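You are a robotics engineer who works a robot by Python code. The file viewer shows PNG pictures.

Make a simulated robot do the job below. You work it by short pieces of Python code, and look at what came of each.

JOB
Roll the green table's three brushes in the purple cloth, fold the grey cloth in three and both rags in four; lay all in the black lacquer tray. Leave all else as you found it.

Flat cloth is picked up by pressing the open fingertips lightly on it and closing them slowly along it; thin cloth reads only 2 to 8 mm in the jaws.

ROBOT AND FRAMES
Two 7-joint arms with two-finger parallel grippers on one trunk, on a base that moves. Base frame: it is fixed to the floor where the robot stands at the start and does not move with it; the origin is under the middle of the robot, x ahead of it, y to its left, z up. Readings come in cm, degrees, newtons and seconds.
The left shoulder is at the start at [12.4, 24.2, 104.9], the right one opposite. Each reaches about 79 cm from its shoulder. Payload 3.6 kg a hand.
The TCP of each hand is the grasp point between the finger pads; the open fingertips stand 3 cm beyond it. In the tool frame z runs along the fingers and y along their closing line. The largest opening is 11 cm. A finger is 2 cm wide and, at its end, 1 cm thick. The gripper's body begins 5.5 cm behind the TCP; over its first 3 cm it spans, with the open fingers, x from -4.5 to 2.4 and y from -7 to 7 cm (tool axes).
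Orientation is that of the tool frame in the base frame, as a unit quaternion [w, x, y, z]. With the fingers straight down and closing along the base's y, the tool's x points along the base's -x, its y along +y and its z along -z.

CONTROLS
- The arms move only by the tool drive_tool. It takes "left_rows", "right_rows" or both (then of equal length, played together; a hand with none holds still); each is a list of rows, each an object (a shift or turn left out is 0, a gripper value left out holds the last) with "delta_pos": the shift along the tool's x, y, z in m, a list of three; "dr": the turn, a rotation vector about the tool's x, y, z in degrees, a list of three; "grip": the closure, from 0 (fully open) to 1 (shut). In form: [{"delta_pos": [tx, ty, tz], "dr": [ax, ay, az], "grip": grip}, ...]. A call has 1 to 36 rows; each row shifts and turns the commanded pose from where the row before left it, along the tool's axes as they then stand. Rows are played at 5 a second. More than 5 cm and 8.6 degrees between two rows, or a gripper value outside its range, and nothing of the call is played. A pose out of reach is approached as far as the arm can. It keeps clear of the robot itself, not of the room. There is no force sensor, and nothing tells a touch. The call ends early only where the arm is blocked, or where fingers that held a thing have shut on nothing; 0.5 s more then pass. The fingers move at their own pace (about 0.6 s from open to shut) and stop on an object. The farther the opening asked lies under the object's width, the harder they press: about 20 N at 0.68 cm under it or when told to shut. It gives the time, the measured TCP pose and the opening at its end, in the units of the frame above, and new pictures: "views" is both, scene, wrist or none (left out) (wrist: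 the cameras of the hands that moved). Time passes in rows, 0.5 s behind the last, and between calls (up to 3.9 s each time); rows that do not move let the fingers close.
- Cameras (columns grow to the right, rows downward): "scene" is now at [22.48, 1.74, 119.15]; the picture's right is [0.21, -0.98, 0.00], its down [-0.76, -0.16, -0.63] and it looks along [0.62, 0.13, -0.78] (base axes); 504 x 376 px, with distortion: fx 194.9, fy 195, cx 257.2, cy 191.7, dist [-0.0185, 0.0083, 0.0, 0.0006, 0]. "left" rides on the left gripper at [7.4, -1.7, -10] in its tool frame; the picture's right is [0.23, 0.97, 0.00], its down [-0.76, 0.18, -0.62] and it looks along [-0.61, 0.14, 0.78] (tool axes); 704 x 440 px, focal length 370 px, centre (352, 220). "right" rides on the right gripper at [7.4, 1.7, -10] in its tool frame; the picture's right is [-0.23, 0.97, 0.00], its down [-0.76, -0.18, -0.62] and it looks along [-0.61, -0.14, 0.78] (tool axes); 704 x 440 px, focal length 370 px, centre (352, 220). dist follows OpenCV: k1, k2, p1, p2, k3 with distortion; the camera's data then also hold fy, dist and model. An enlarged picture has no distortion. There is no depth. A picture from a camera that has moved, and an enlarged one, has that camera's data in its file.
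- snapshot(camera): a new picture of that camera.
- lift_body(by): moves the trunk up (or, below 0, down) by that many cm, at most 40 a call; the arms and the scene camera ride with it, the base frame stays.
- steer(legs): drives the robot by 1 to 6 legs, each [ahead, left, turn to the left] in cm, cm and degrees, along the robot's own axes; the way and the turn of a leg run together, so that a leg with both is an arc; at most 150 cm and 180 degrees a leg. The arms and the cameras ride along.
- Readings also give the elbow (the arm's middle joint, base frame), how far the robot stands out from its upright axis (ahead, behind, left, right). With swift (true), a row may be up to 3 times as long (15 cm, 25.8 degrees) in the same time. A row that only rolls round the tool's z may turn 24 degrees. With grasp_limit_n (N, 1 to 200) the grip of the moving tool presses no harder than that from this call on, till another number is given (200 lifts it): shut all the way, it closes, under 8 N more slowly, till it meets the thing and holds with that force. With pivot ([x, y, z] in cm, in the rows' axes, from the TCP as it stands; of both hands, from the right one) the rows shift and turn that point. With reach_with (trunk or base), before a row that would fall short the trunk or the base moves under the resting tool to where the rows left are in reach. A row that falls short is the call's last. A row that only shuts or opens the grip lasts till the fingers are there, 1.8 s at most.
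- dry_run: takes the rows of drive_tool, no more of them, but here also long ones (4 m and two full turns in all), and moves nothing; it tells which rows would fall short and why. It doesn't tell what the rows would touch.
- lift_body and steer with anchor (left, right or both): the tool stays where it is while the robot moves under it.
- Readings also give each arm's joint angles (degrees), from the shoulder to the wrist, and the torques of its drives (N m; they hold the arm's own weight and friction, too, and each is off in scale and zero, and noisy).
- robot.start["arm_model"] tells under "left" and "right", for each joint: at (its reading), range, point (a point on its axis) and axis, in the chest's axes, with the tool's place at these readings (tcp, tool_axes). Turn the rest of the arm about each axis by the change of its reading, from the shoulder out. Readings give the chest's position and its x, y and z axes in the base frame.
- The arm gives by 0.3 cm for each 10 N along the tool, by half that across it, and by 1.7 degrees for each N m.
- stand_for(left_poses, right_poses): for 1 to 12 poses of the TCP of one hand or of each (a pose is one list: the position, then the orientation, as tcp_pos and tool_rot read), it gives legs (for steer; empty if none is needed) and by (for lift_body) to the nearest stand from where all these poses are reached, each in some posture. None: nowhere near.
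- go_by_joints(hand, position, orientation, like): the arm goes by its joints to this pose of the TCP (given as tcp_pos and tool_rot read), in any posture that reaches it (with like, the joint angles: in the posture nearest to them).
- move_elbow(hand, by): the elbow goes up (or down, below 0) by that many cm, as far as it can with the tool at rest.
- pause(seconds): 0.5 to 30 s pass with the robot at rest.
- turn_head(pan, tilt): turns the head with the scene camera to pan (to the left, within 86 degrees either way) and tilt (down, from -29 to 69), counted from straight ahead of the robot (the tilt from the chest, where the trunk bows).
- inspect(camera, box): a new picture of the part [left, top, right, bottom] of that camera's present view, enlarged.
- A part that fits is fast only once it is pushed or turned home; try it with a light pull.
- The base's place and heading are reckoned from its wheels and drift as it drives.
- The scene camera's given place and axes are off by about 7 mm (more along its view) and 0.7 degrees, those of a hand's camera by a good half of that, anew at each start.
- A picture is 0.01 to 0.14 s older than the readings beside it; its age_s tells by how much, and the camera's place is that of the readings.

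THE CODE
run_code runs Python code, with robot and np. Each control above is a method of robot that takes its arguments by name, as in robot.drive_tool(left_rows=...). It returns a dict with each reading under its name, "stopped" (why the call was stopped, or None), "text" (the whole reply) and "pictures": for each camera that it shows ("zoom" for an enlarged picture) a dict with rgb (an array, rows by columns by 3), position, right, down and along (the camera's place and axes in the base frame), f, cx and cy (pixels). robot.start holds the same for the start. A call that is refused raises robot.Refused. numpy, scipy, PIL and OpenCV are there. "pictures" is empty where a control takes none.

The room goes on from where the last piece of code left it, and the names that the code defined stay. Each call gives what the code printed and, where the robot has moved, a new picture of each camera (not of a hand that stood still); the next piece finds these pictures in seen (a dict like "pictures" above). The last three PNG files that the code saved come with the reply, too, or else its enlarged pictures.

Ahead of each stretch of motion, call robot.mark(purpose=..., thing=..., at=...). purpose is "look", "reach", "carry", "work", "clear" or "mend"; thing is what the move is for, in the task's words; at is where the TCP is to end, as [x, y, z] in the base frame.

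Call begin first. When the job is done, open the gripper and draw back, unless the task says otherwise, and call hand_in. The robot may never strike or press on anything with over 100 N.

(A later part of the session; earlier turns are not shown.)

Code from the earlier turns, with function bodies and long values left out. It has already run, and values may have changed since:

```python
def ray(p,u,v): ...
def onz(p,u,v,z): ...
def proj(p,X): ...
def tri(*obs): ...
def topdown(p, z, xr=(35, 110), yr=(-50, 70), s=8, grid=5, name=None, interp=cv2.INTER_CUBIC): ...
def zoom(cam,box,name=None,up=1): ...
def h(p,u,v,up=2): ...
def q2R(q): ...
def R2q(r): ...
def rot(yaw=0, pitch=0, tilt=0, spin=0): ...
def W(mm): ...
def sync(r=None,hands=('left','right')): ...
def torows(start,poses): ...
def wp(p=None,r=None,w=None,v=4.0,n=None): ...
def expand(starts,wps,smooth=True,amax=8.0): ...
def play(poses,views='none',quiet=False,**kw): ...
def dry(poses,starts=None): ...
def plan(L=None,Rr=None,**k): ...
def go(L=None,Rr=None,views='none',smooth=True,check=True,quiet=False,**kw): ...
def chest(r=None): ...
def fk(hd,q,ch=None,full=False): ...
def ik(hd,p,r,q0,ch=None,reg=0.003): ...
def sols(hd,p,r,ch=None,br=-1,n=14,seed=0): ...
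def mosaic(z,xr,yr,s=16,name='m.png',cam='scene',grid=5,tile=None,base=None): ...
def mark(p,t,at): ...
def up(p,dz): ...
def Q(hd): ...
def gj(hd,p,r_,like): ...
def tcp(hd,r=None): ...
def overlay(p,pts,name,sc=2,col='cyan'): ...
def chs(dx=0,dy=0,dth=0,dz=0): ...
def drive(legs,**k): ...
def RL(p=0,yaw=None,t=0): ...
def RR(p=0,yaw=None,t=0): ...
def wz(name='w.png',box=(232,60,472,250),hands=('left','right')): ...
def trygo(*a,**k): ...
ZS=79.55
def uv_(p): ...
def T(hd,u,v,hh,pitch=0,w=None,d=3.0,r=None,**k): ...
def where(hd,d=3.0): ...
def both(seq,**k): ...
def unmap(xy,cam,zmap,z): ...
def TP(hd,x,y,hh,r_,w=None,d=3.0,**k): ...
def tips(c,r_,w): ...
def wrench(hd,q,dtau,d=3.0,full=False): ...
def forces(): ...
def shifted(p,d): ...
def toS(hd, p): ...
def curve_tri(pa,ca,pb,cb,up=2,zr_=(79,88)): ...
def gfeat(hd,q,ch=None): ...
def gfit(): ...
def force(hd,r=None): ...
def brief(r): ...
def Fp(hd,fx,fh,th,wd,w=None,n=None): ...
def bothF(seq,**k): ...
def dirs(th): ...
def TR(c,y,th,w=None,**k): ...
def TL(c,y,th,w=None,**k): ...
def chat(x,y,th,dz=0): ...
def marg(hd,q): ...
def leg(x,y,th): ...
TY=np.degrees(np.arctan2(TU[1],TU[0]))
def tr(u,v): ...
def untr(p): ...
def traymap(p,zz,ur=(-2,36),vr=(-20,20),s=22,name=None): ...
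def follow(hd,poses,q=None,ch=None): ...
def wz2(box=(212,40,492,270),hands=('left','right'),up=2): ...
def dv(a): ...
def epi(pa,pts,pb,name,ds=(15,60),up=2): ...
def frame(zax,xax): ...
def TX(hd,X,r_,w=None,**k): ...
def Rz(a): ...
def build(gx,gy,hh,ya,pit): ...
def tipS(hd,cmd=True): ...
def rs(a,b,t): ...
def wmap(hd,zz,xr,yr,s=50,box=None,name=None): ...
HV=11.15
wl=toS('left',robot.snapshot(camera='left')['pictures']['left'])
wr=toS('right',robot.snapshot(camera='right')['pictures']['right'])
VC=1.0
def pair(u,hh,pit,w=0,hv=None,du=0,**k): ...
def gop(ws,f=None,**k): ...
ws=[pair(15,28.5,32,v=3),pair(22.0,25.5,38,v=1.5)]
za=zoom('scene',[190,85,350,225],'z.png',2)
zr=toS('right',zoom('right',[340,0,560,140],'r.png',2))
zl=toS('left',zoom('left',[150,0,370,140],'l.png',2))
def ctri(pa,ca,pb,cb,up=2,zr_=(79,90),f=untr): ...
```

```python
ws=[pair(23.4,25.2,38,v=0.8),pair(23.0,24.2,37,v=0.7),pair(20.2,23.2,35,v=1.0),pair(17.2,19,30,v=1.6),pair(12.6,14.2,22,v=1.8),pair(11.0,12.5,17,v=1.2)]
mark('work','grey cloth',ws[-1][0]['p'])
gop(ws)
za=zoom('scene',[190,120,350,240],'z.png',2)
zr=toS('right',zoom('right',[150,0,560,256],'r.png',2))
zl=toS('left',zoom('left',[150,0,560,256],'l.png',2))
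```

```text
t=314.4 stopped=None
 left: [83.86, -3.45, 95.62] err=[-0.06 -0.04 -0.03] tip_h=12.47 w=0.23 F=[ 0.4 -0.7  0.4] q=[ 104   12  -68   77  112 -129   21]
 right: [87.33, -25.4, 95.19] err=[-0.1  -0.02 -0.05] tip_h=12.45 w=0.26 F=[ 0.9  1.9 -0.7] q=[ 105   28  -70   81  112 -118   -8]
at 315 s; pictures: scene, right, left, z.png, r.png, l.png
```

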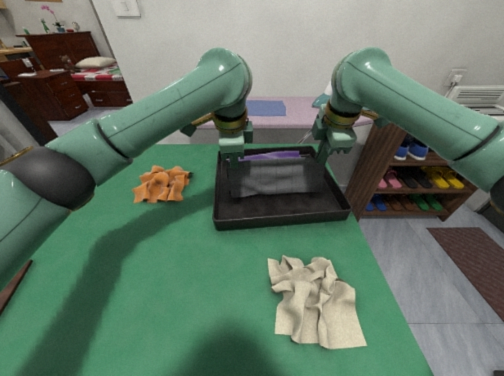

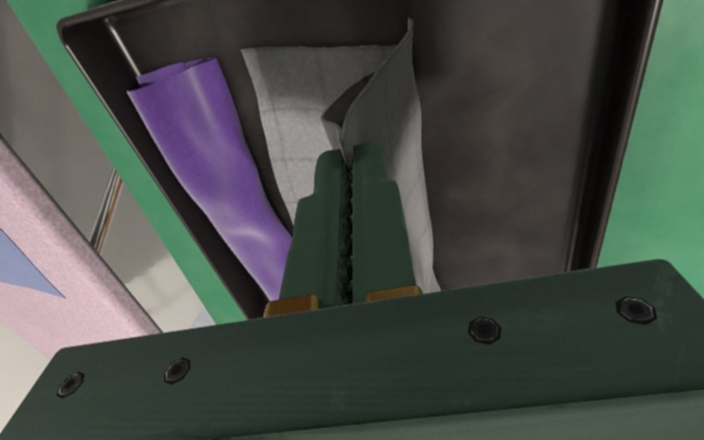

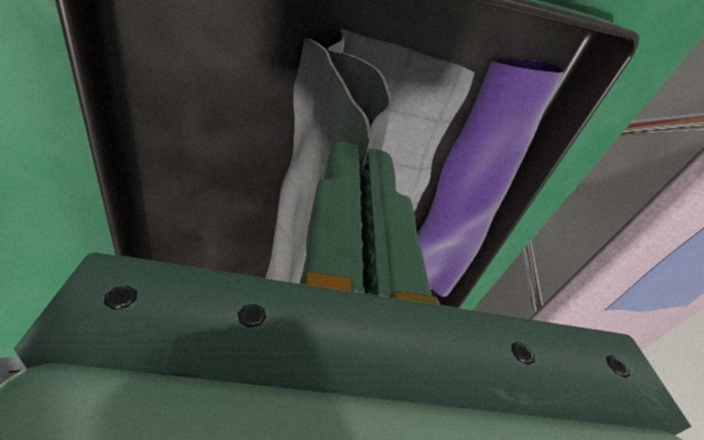

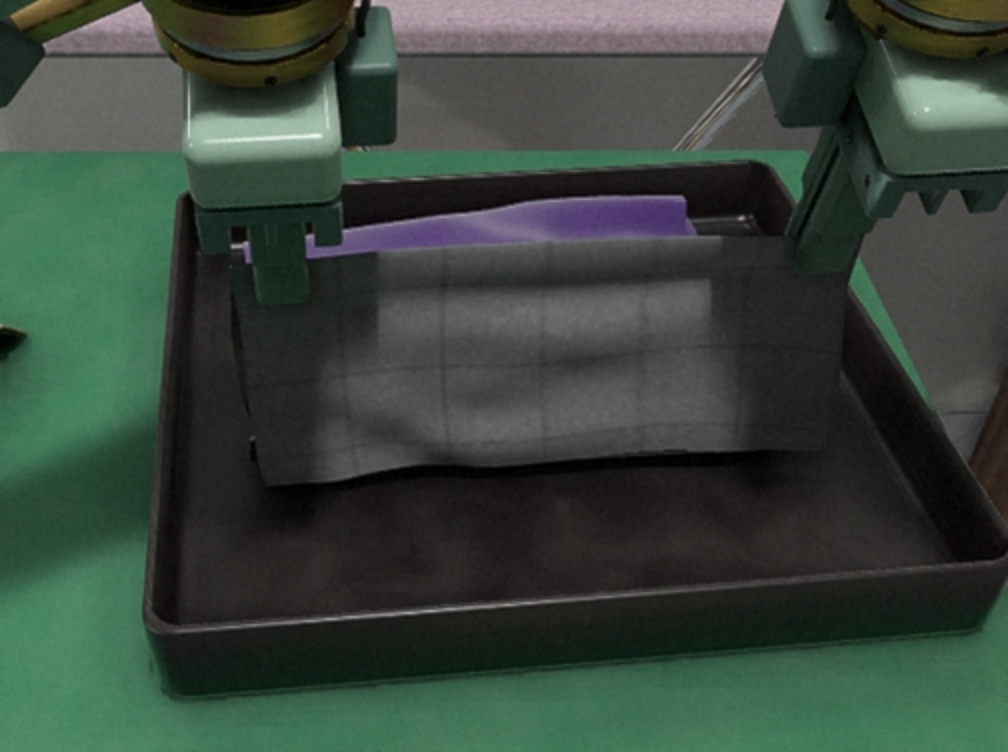

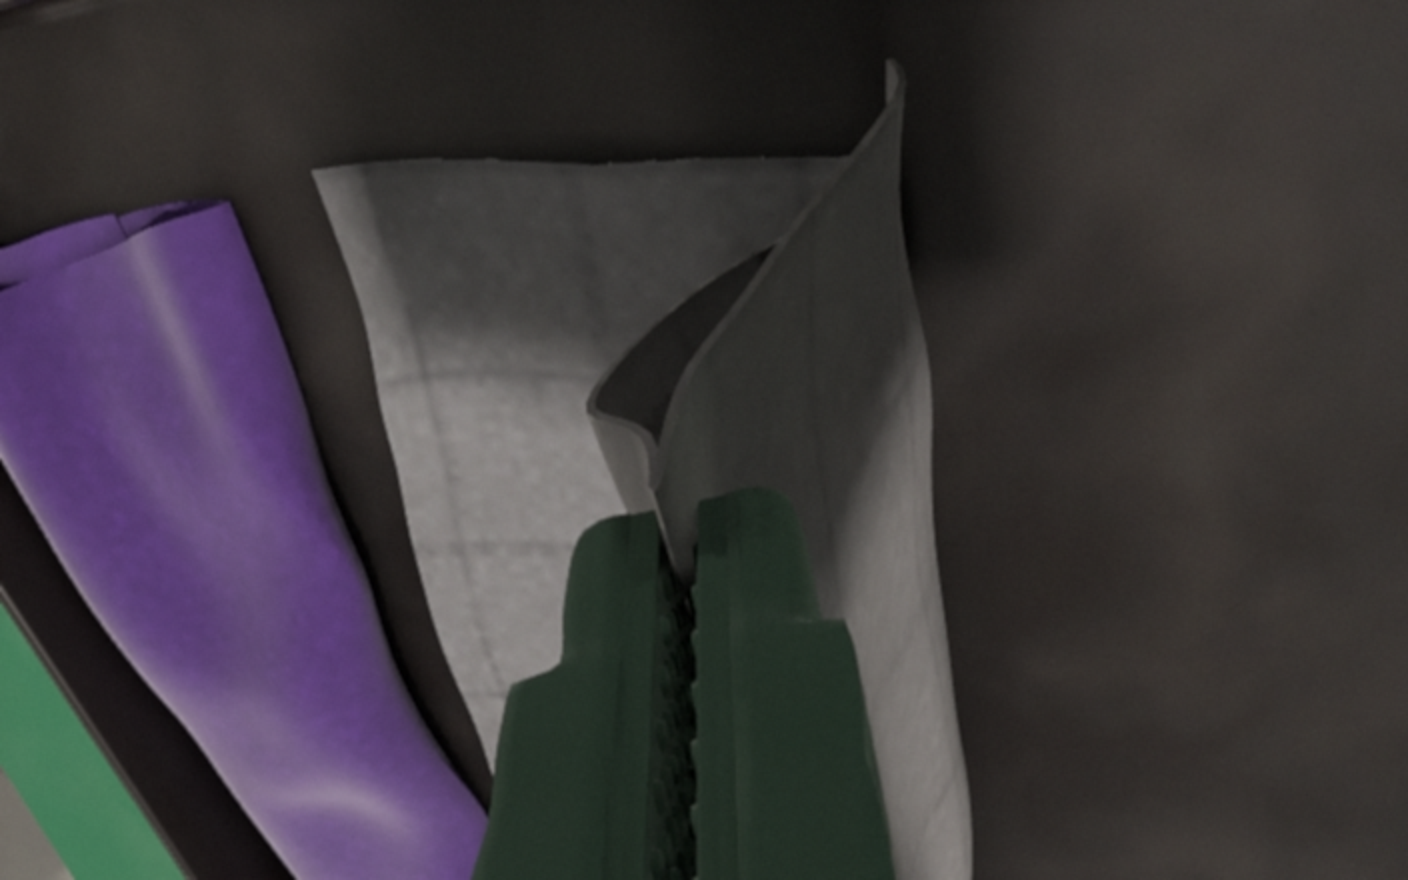

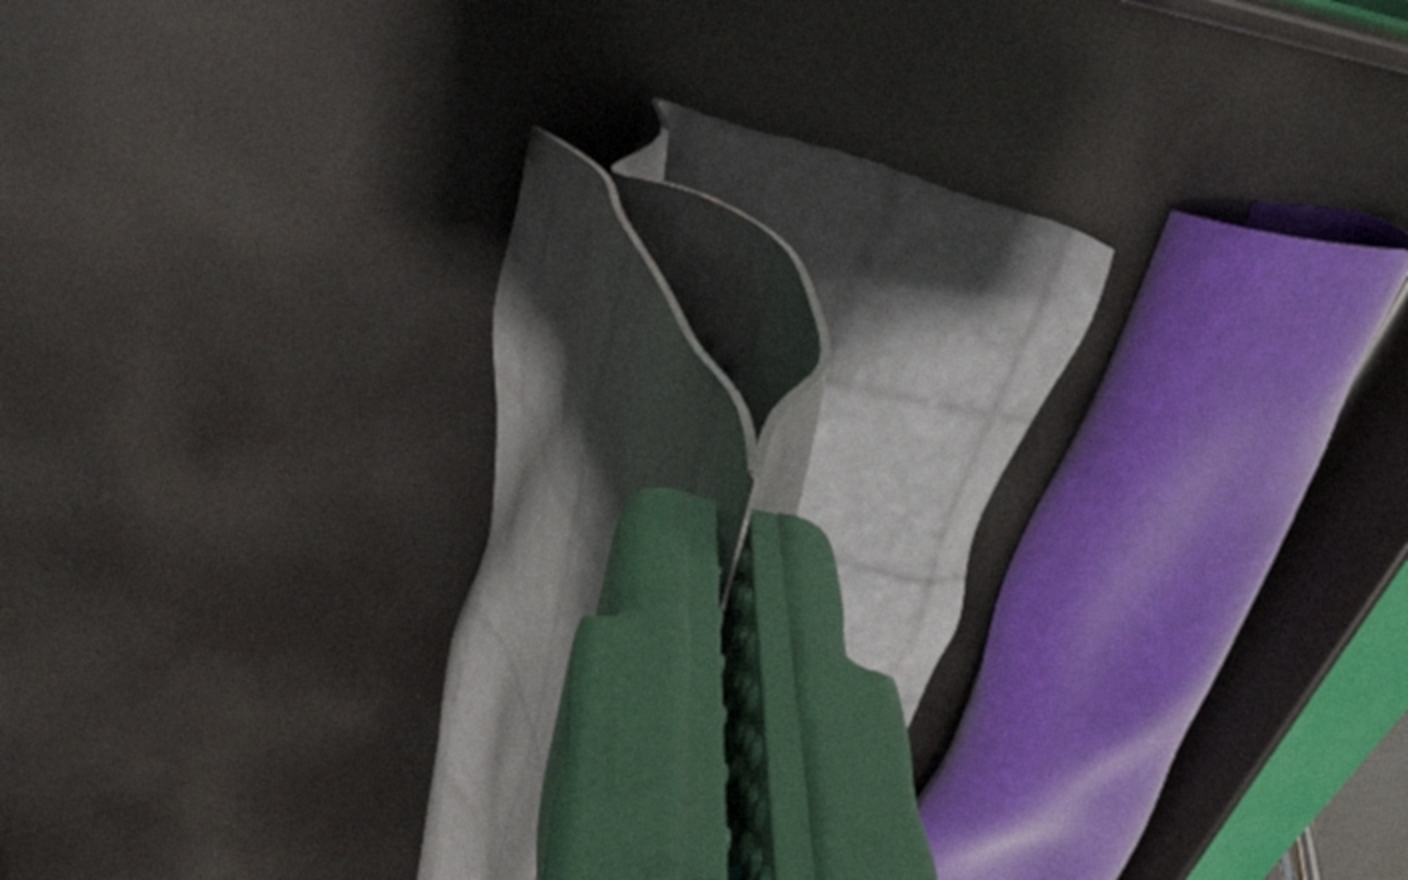

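```python
for nm,p_,pts in (('L',zl,[(1114,250),(1030,420),(965,580),(910,720),(657,98)]),('R',zr,[(312,170),(378,385),(415,550),(465,695),(850,157)])):
    print(nm,[untr(onz(*h(p_,*a),80.2)).round(2) for a in pts])
print(untr(tipS('left',False)),untr(tipS('right',False)))
```

```text
L [array([24.39, 12.9 ]), array([24.08,  8.82]), array([24.15,  4.29]), array([24.29, -0.41]), array([13.42, 14.25])]
R [array([ 22.61, -12.61]), array([23.08, -7.96]), array([23.93, -3.61]), array([24.26,  1.  ]), array([ 11.51, -11.2 ])]
[10.94 12.11] [ 10.9  -10.15]
at 315 s; pictures: none, as the robot has not moved
```

```python
ws=[pair(14.2,11.7,15,v=1.6),pair(17.7,10.0,15,du=0.15,v=1.6),pair(20.6,7.2,17,du=0.3,v=1.6),pair(22.2,4.0,19,du=0.4,v=1.4),pair(22.65,1.8,20,du=0.45,v=1.0)]
mark('work','grey cloth',ws[-1][0]['p'])
gop(ws)
za=zoom('scene',[200,120,350,232],'z.png',2)
zr=toS('right',zoom('right',[240,0,704,290],'r.png',2))
zl=toS('left',zoom('left',[0,0,464,290],'l.png',2))
```

```text
t=318.4 stopped=None
 left: [95.64, -1.37, 84.89] err=[-0.04 -0.08 -0.01] tip_h=1.79 w=0.23 F=[ 0.1 -2.1  1.6] q=[ 99  -6 -65  26  80 -93 -26]
 right: [98.22, -23.4, 84.43] err=[-0.08  0.02 -0.06] tip_h=1.74 w=0.26 F=[ 0.2  2.1 -0.2] q=[ 98   8 -68  35  88 -90 -44]
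at 318 s; pictures: scene, right, left, z.png, r.png, l.png
```

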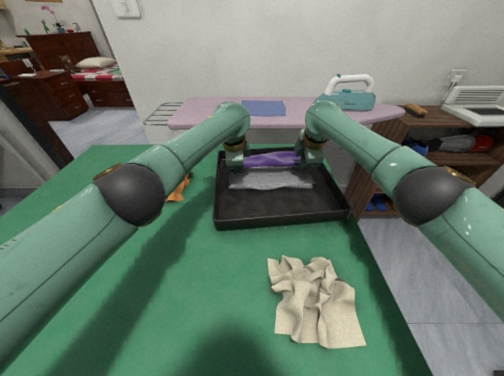

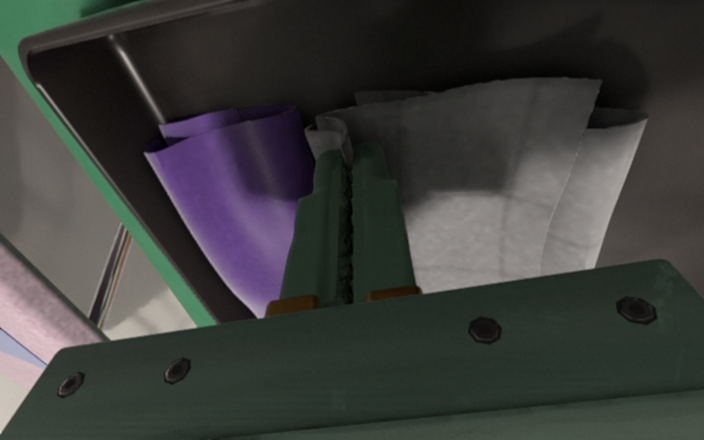

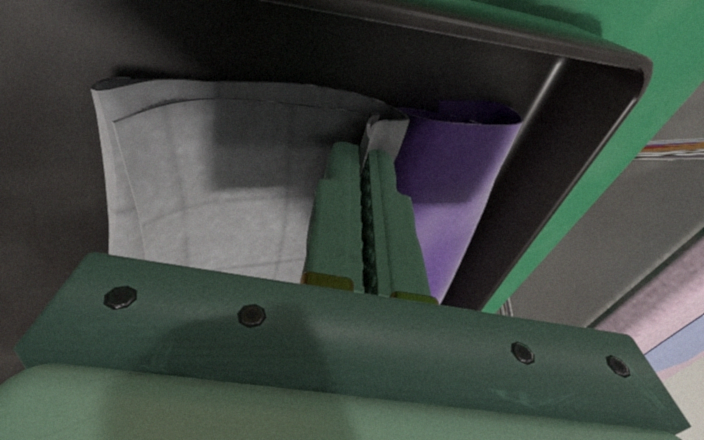

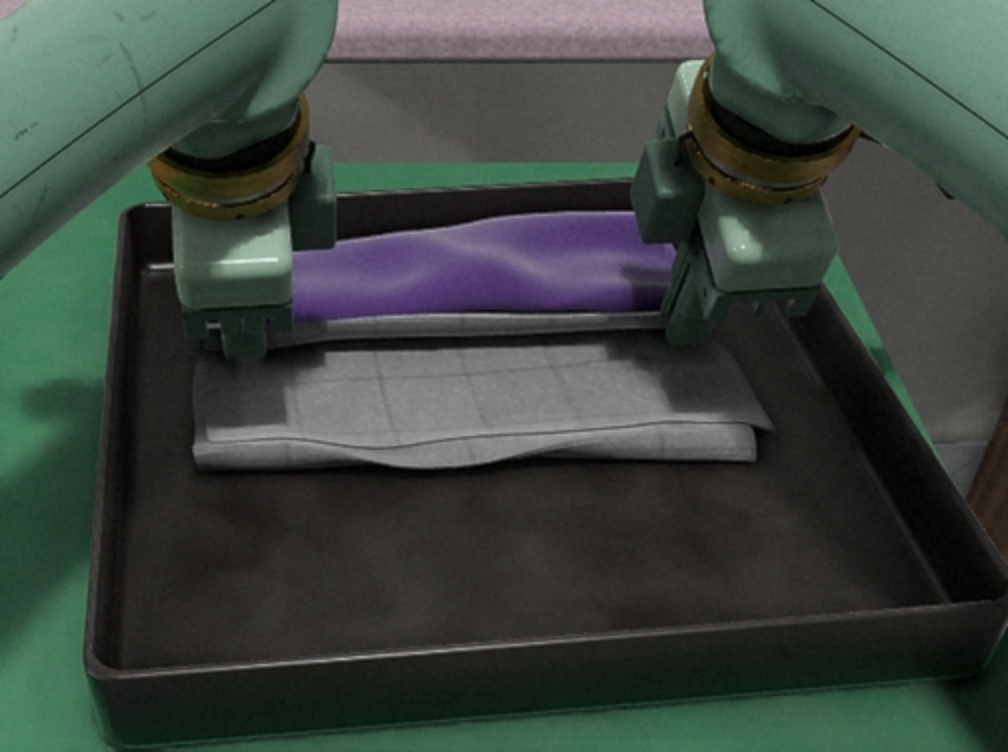

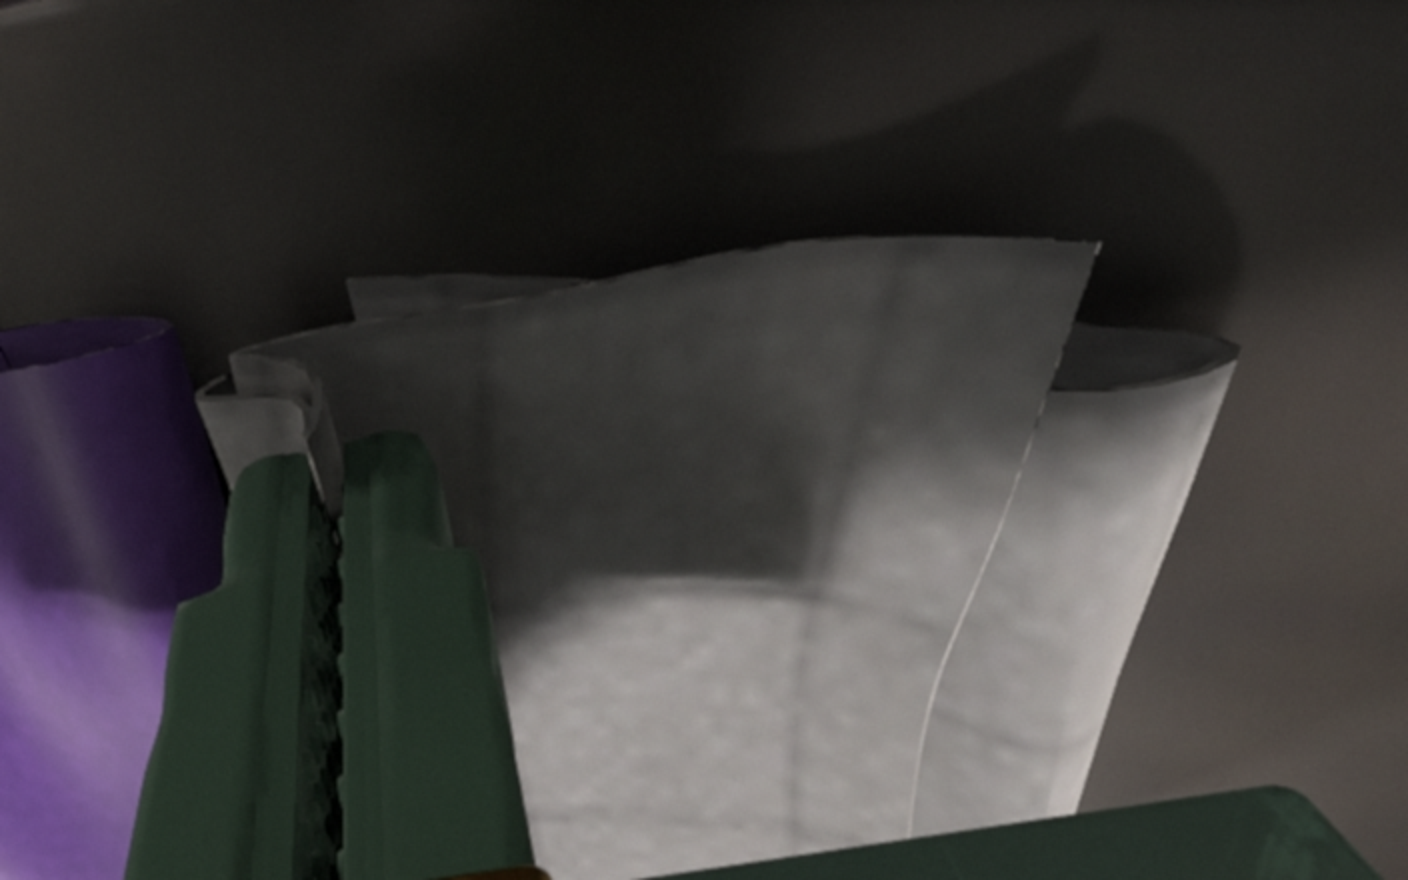

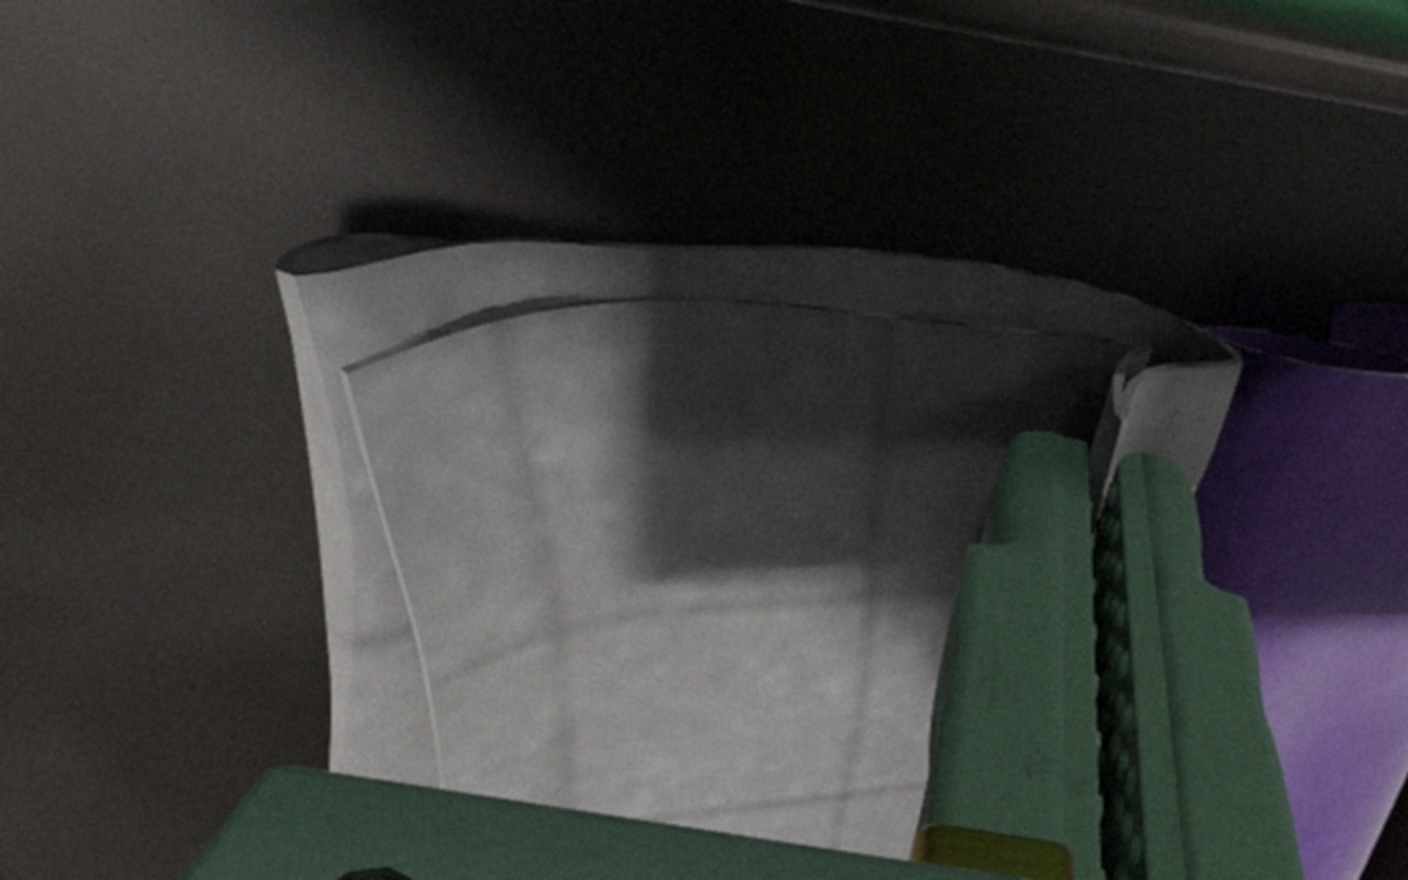

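```python
def T2(a,b):
    X,e=tri(a,b);return np.r_[untr(X),X[2]-ZS].round(2),e
print('loop L',T2(h(zl,277,270),h(za,193,447)),'flap L',T2(h(zl,343,372),h(za,208,440)))
print('loop R',T2(h(zr,1238,350),h(za,756,460)),'flap R',T2(h(zr,1100,243),h(za,778,433)))
for nm,p_,pts in (('L',zl,[(277,270,1.8),(343,372,2.0),(1240,355,1.8),(1150,350,1.2)]),('R',zr,[(1238,350,1.2),(1100,243,1.8),(347,280,0.6),(197,398,1.6),(230,355,1.3)])):
    print(nm,[untr(onz(*h(p_,*a[:2]),ZS+a[2])).round(2) for a in pts])
print([untr(onz(*h(za,*a),ZS+0.7)).round(1) for a in [(200,471),(420,470),(600,460),(756,461)]])
```

```text
loop L (array([14.67, 14.46,  2.5 ]), [0.0, 0.0]) flap L (array([15.02, 13.68,  2.63]), [0.11, 0.11])
loop R (array([ 12.6 , -11.29,   1.11]), [0.15, 0.15]) flap R (array([ 13.97, -12.69,   1.51]), [0.19, 0.19])
L [array([14.53, 14.15]), array([14.94, 13.24]), array([25.15, 13.99]), array([24.16, 13.7 ])]
R [array([ 12.7, -11.2]), array([ 14.13, -12.64]), array([ 22.01, -12.52]), array([ 24.07, -11.52]), array([ 23.57, -11.96])]
[array([15. , 14.3]), array([14. ,  4.1]), array([13.7, -4.3]), array([ 12.9, -11.6])]
at 318 s; pictures: none, as the robot has not moved
```

```python
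ws=[pair(20.5,5.2,17,du=0.45,v=2),pair(15.5,11,13,du=0.5,v=2.2),pair(11.6,13.4,10,du=0.55,v=1.8),pair(9.8,11.8,8,du=0.6,v=1.0)]
mark('mend','grey cloth',ws[-1][0]['p'])
gop(ws)
za=zoom('scene',[200,120,350,232],'z.png',2)
zr=toS('right',zoom('right',[150,0,560,256],'r.png',2))
zl=toS('left',zoom('left',[150,0,560,256],'l.png',2))
```

```text
t=321.2 stopped=None
 left: [83.75, -3.47, 95.0] err=[-0.03 -0.03 -0.05] tip_h=11.75 w=0.23 F=[ 1.  -1.9 -0.4] q=[ 104    9  -66   68  121 -136   21]
 right: [86.02, -25.69, 94.6] err=[-0.09 -0.07 -0.04] tip_h=11.76 w=0.26 F=[-1.   1.5  0.8] q=[ 107   26  -73   76  124 -125   -5]
at 321 s; pictures: scene, right, left, z.png, r.png, l.png
```

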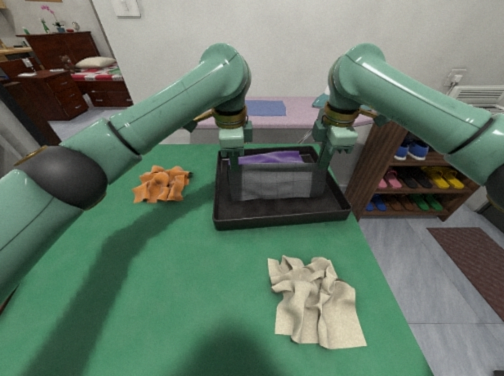

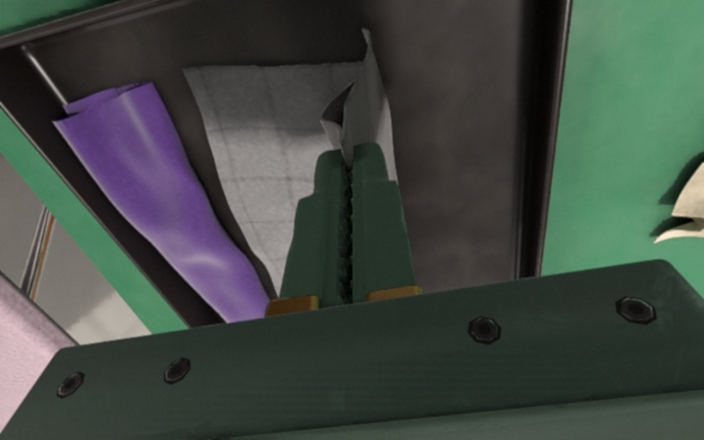

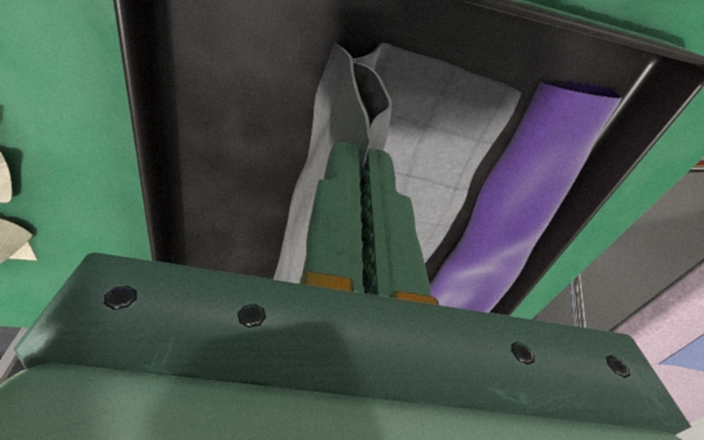

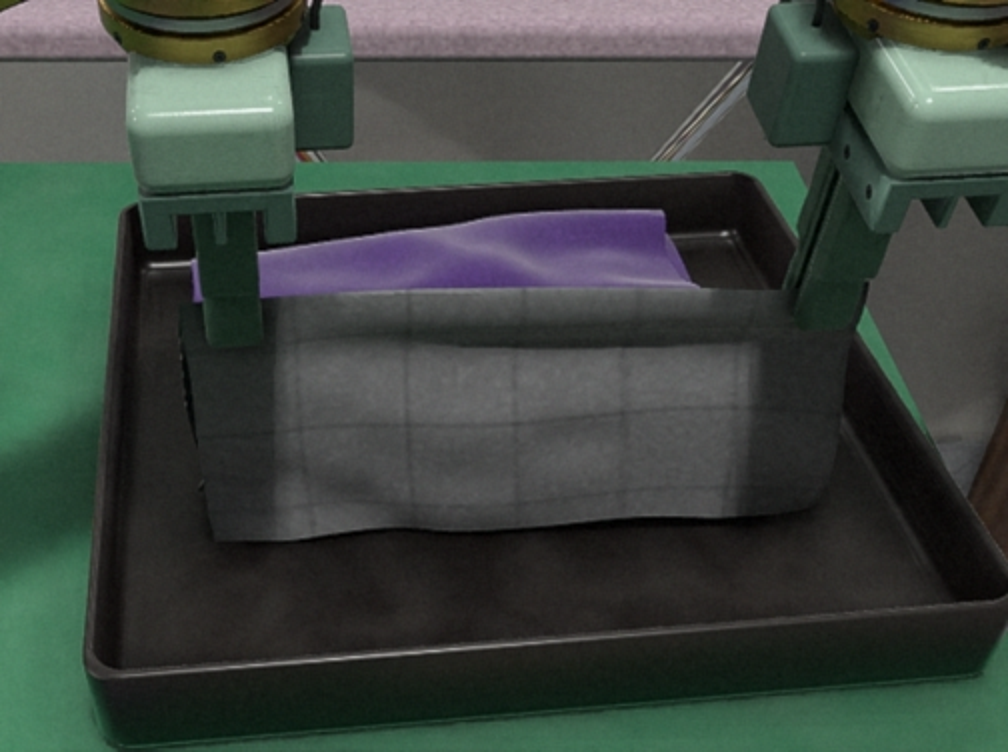

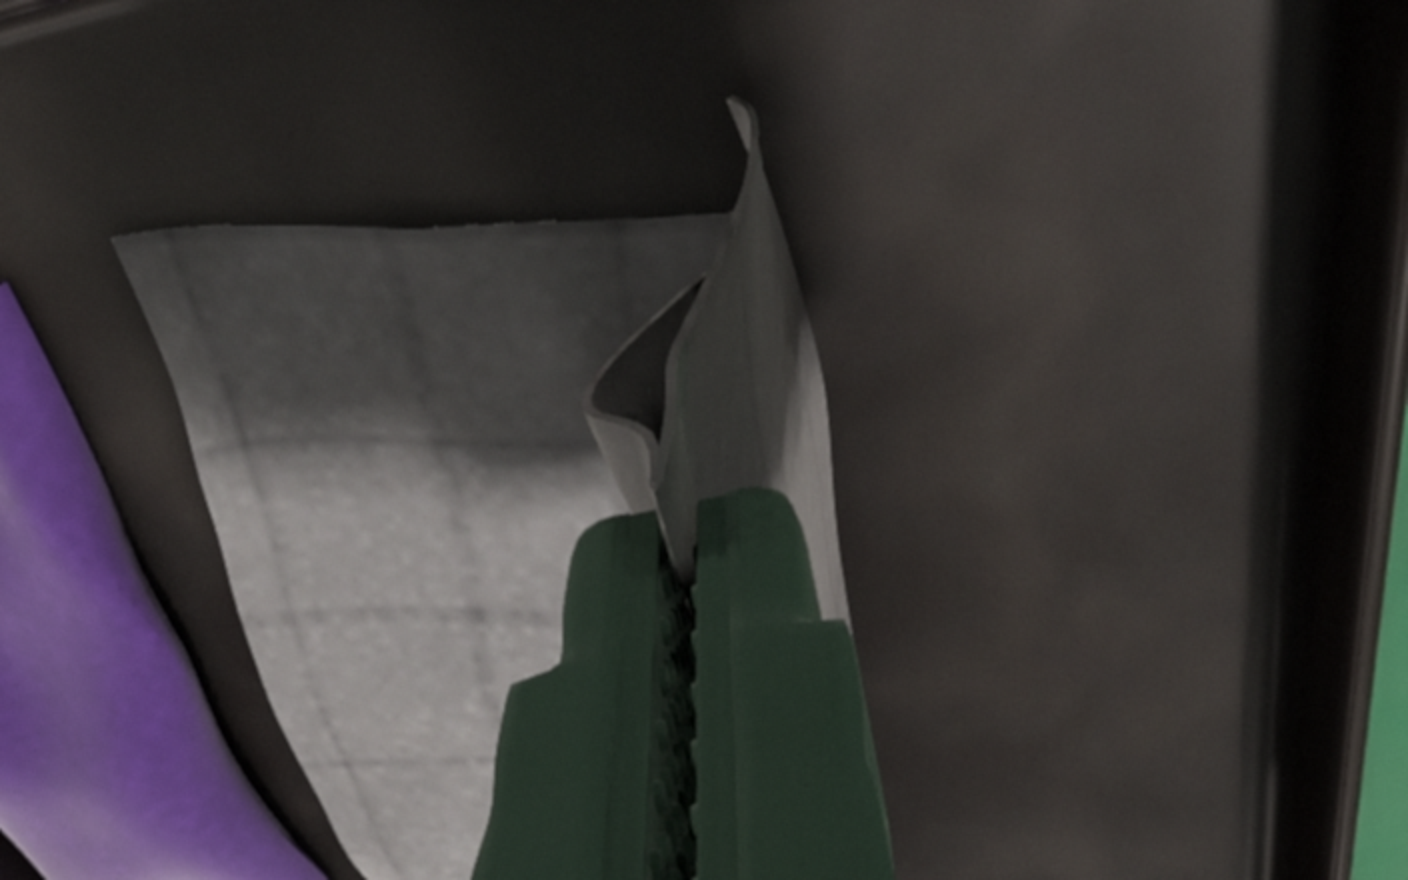

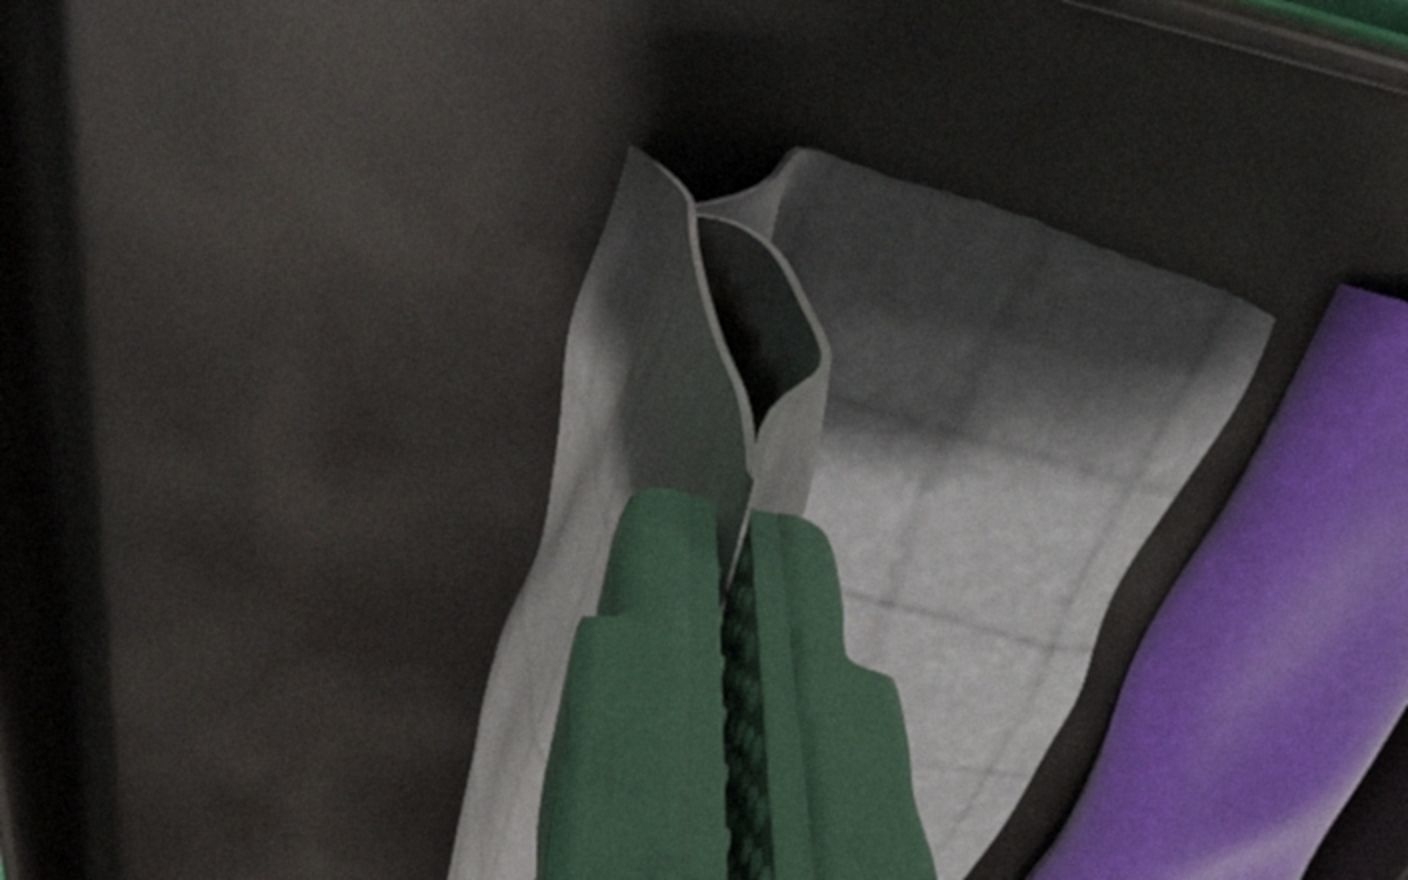

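```python
ws=[pair(11.6,11.3,8,du=0.55,v=1.2),pair(14.2,8.8,9,du=0.55,v=1.6),pair(16.7,5.7,11,du=0.5,v=1.6),pair(18.5,3.1,13,du=0.5,v=1.4),pair(19.3,1.7,13,du=0.5,v=1.0)]
mark('work','grey cloth',ws[-1][0]['p'])
gop(ws)
za=zoom('scene',[200,120,350,232],'z.png',2)
zr=toS('right',zoom('right',[240,0,704,290],'r.png',2))
zl=toS('left',zoom('left',[0,0,464,290],'l.png',2))
```

```text
t=324.4 stopped=None
 left: [92.68, -1.87, 85.04] err=[-0.1  -0.05  0.14] tip_h=1.84 w=0.23 F=[ 0.4 -2.   3.1] q=[  98   -3  -63   34   87 -106  -18]
 right: [95.22, -23.94, 84.64] err=[-0.08  0.03  0.15] tip_h=1.84 w=0.26 F=[-0.3  1.5  3.7] q=[  98   10  -68   42   96 -102  -36]
at 324 s; pictures: scene, right, left, z.png, r.png, l.png
```

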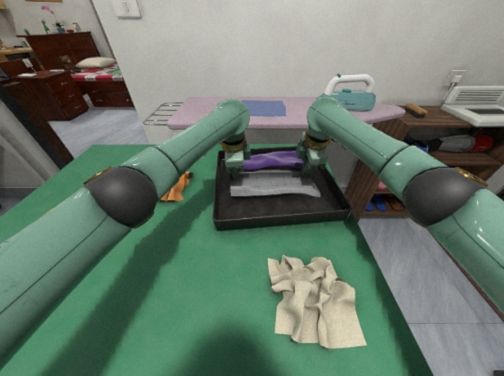

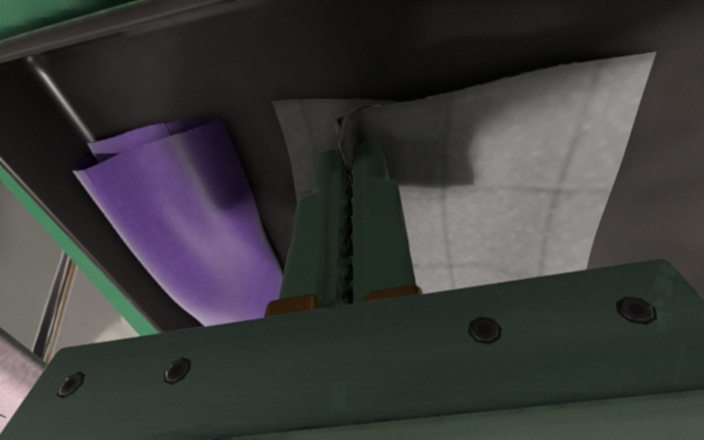

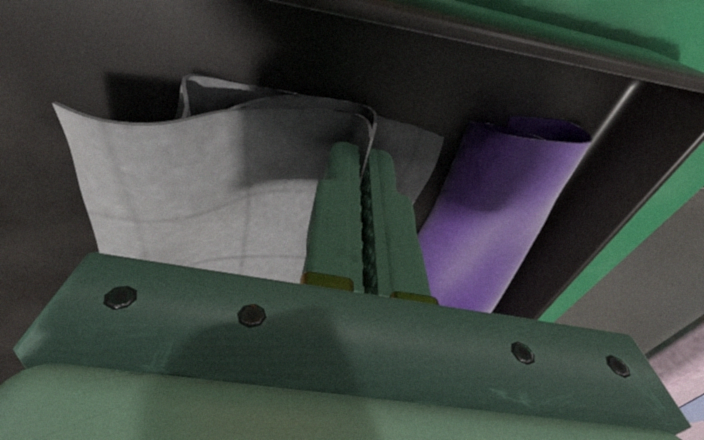

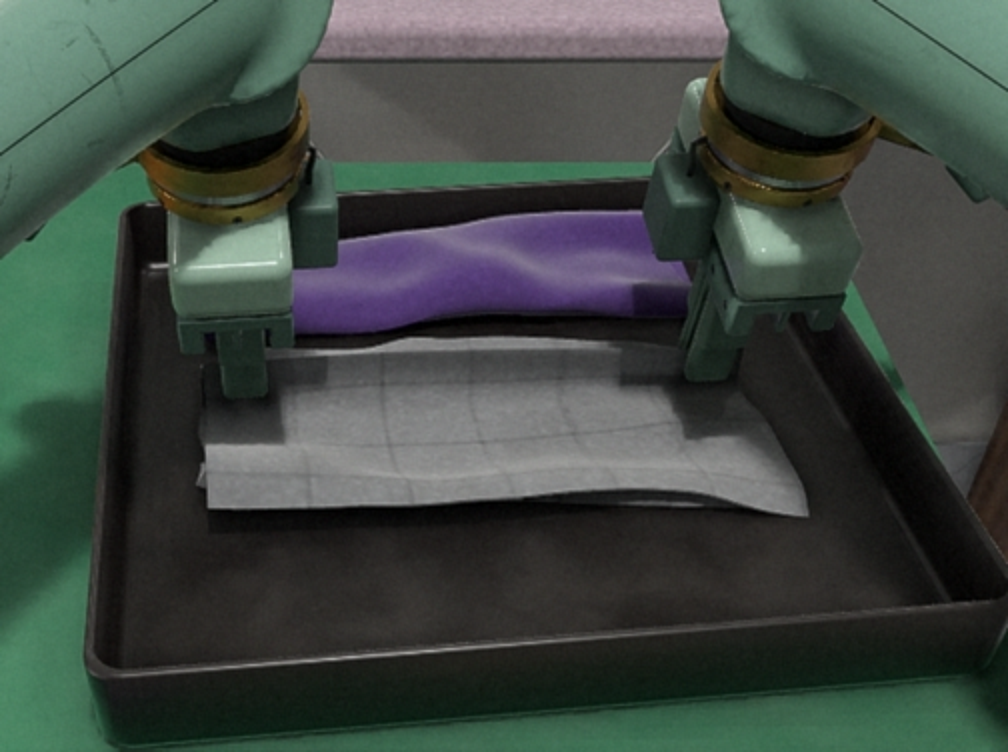

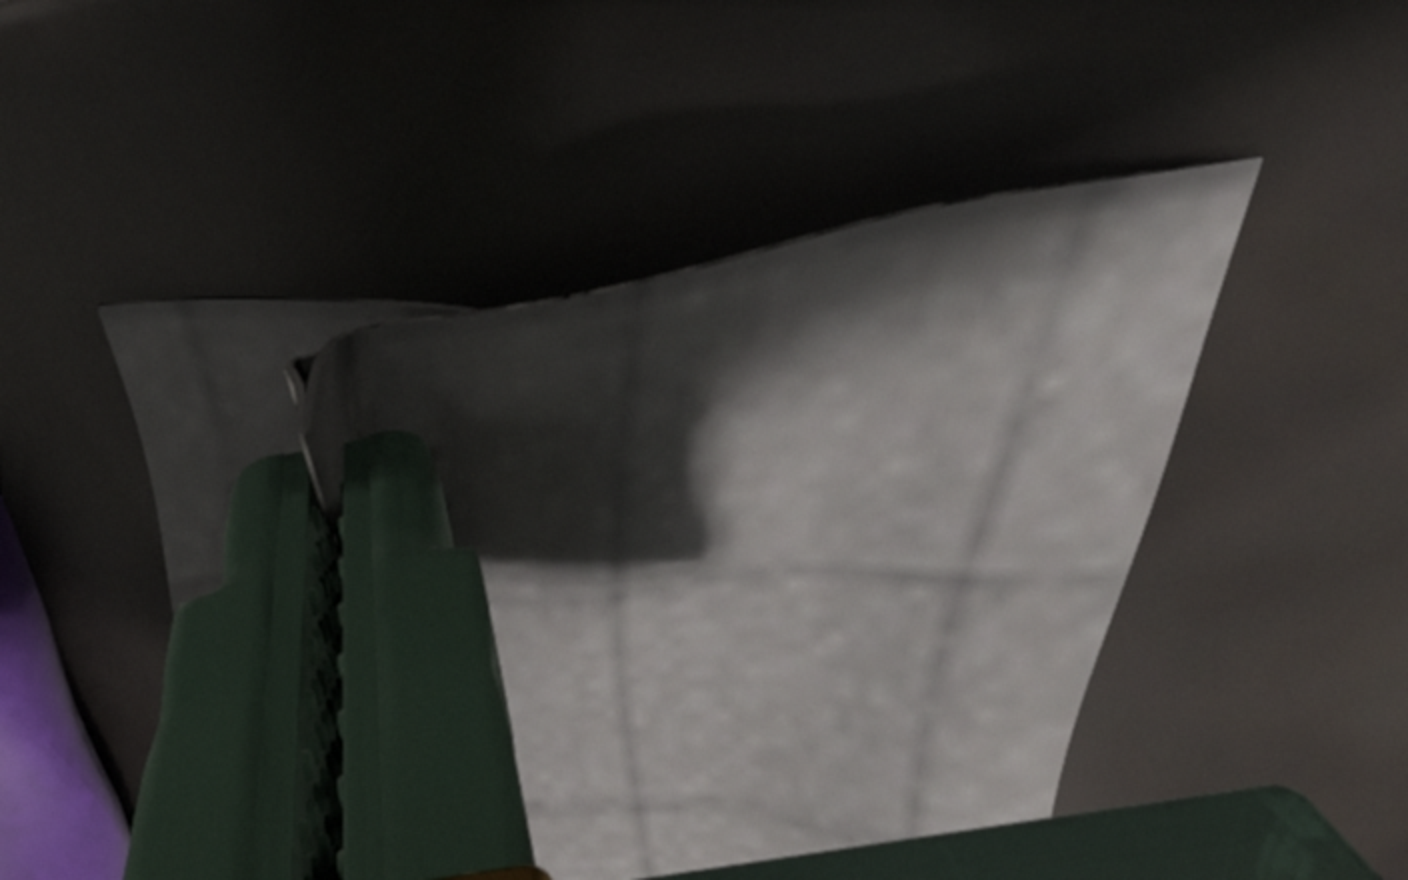

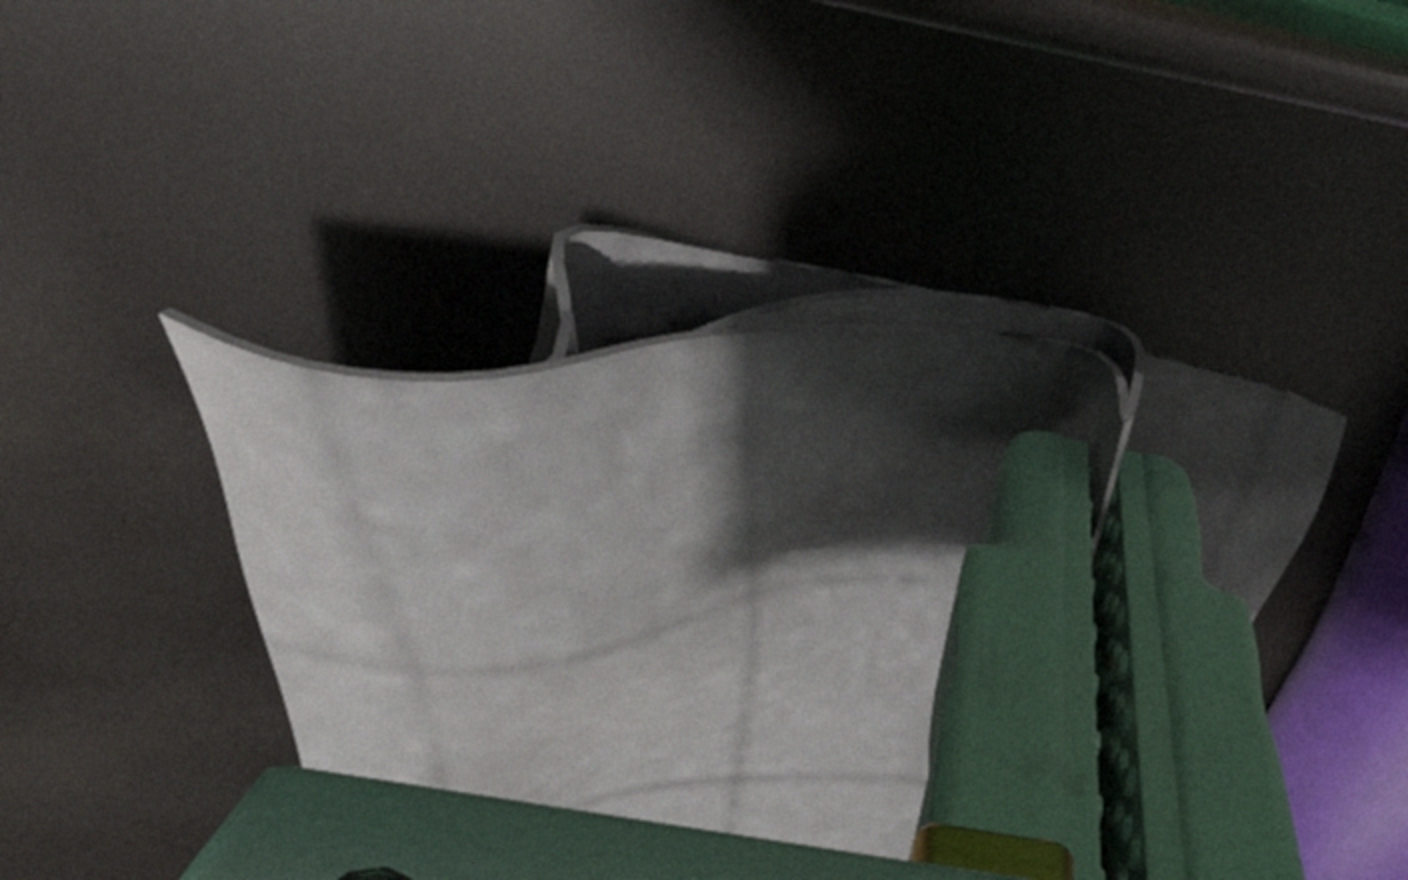

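```python
print('flap L',T2(h(zl,163,314),h(za,208,508)),'flap R',T2(h(zr,1262,157),h(za,808,517)))
print('bottom L',untr(onz(*h(zl,1346,416),80.5)),'R',untr(onz(*h(zr,99,307),80.5)))
ws=[pair(19.8,2.25,14,du=0.55,v=0.6),pair(21.2,2.2,17,du=0.7,v=0.6),pair(21.8,2.0,18,du=0.75,v=0.6)]
mark('work','grey cloth',ws[-1][0]['p'])
gop(ws)
za=zoom('scene',[200,120,350,232],'z.png',2)
zr=toS('right',zoom('right',[240,0,704,290],'r.png',2))
zl=toS('left',zoom('left',[0,0,464,290],'l.png',2))
```

```text
flap L (array([10.14, 13.7 ,  2.87]), [0.08, 0.08]) flap R (array([  8.82, -12.53,   0.81]), [0.1, 0.1])
bottom L [24.05 13.05] R [ 21.88 -12.73]
t=326.1 stopped=None
 left: [95.2, -1.44, 85.12] err=[-0.04 -0.07 -0.01] tip_h=1.99 w=0.23 F=[-0.7 -2.7  0.9] q=[100  -7 -64  24  81 -95 -26]
 right: [97.16, -23.62, 84.72] err=[-0.11 -0.01 -0.  ] tip_h=2.00 w=0.26 F=[-1.3  2.3  1.4] q=[ 98  10 -68  40  91 -94 -40]
at 326 s; pictures: scene, right, left, z.png, r.png, l.png
```

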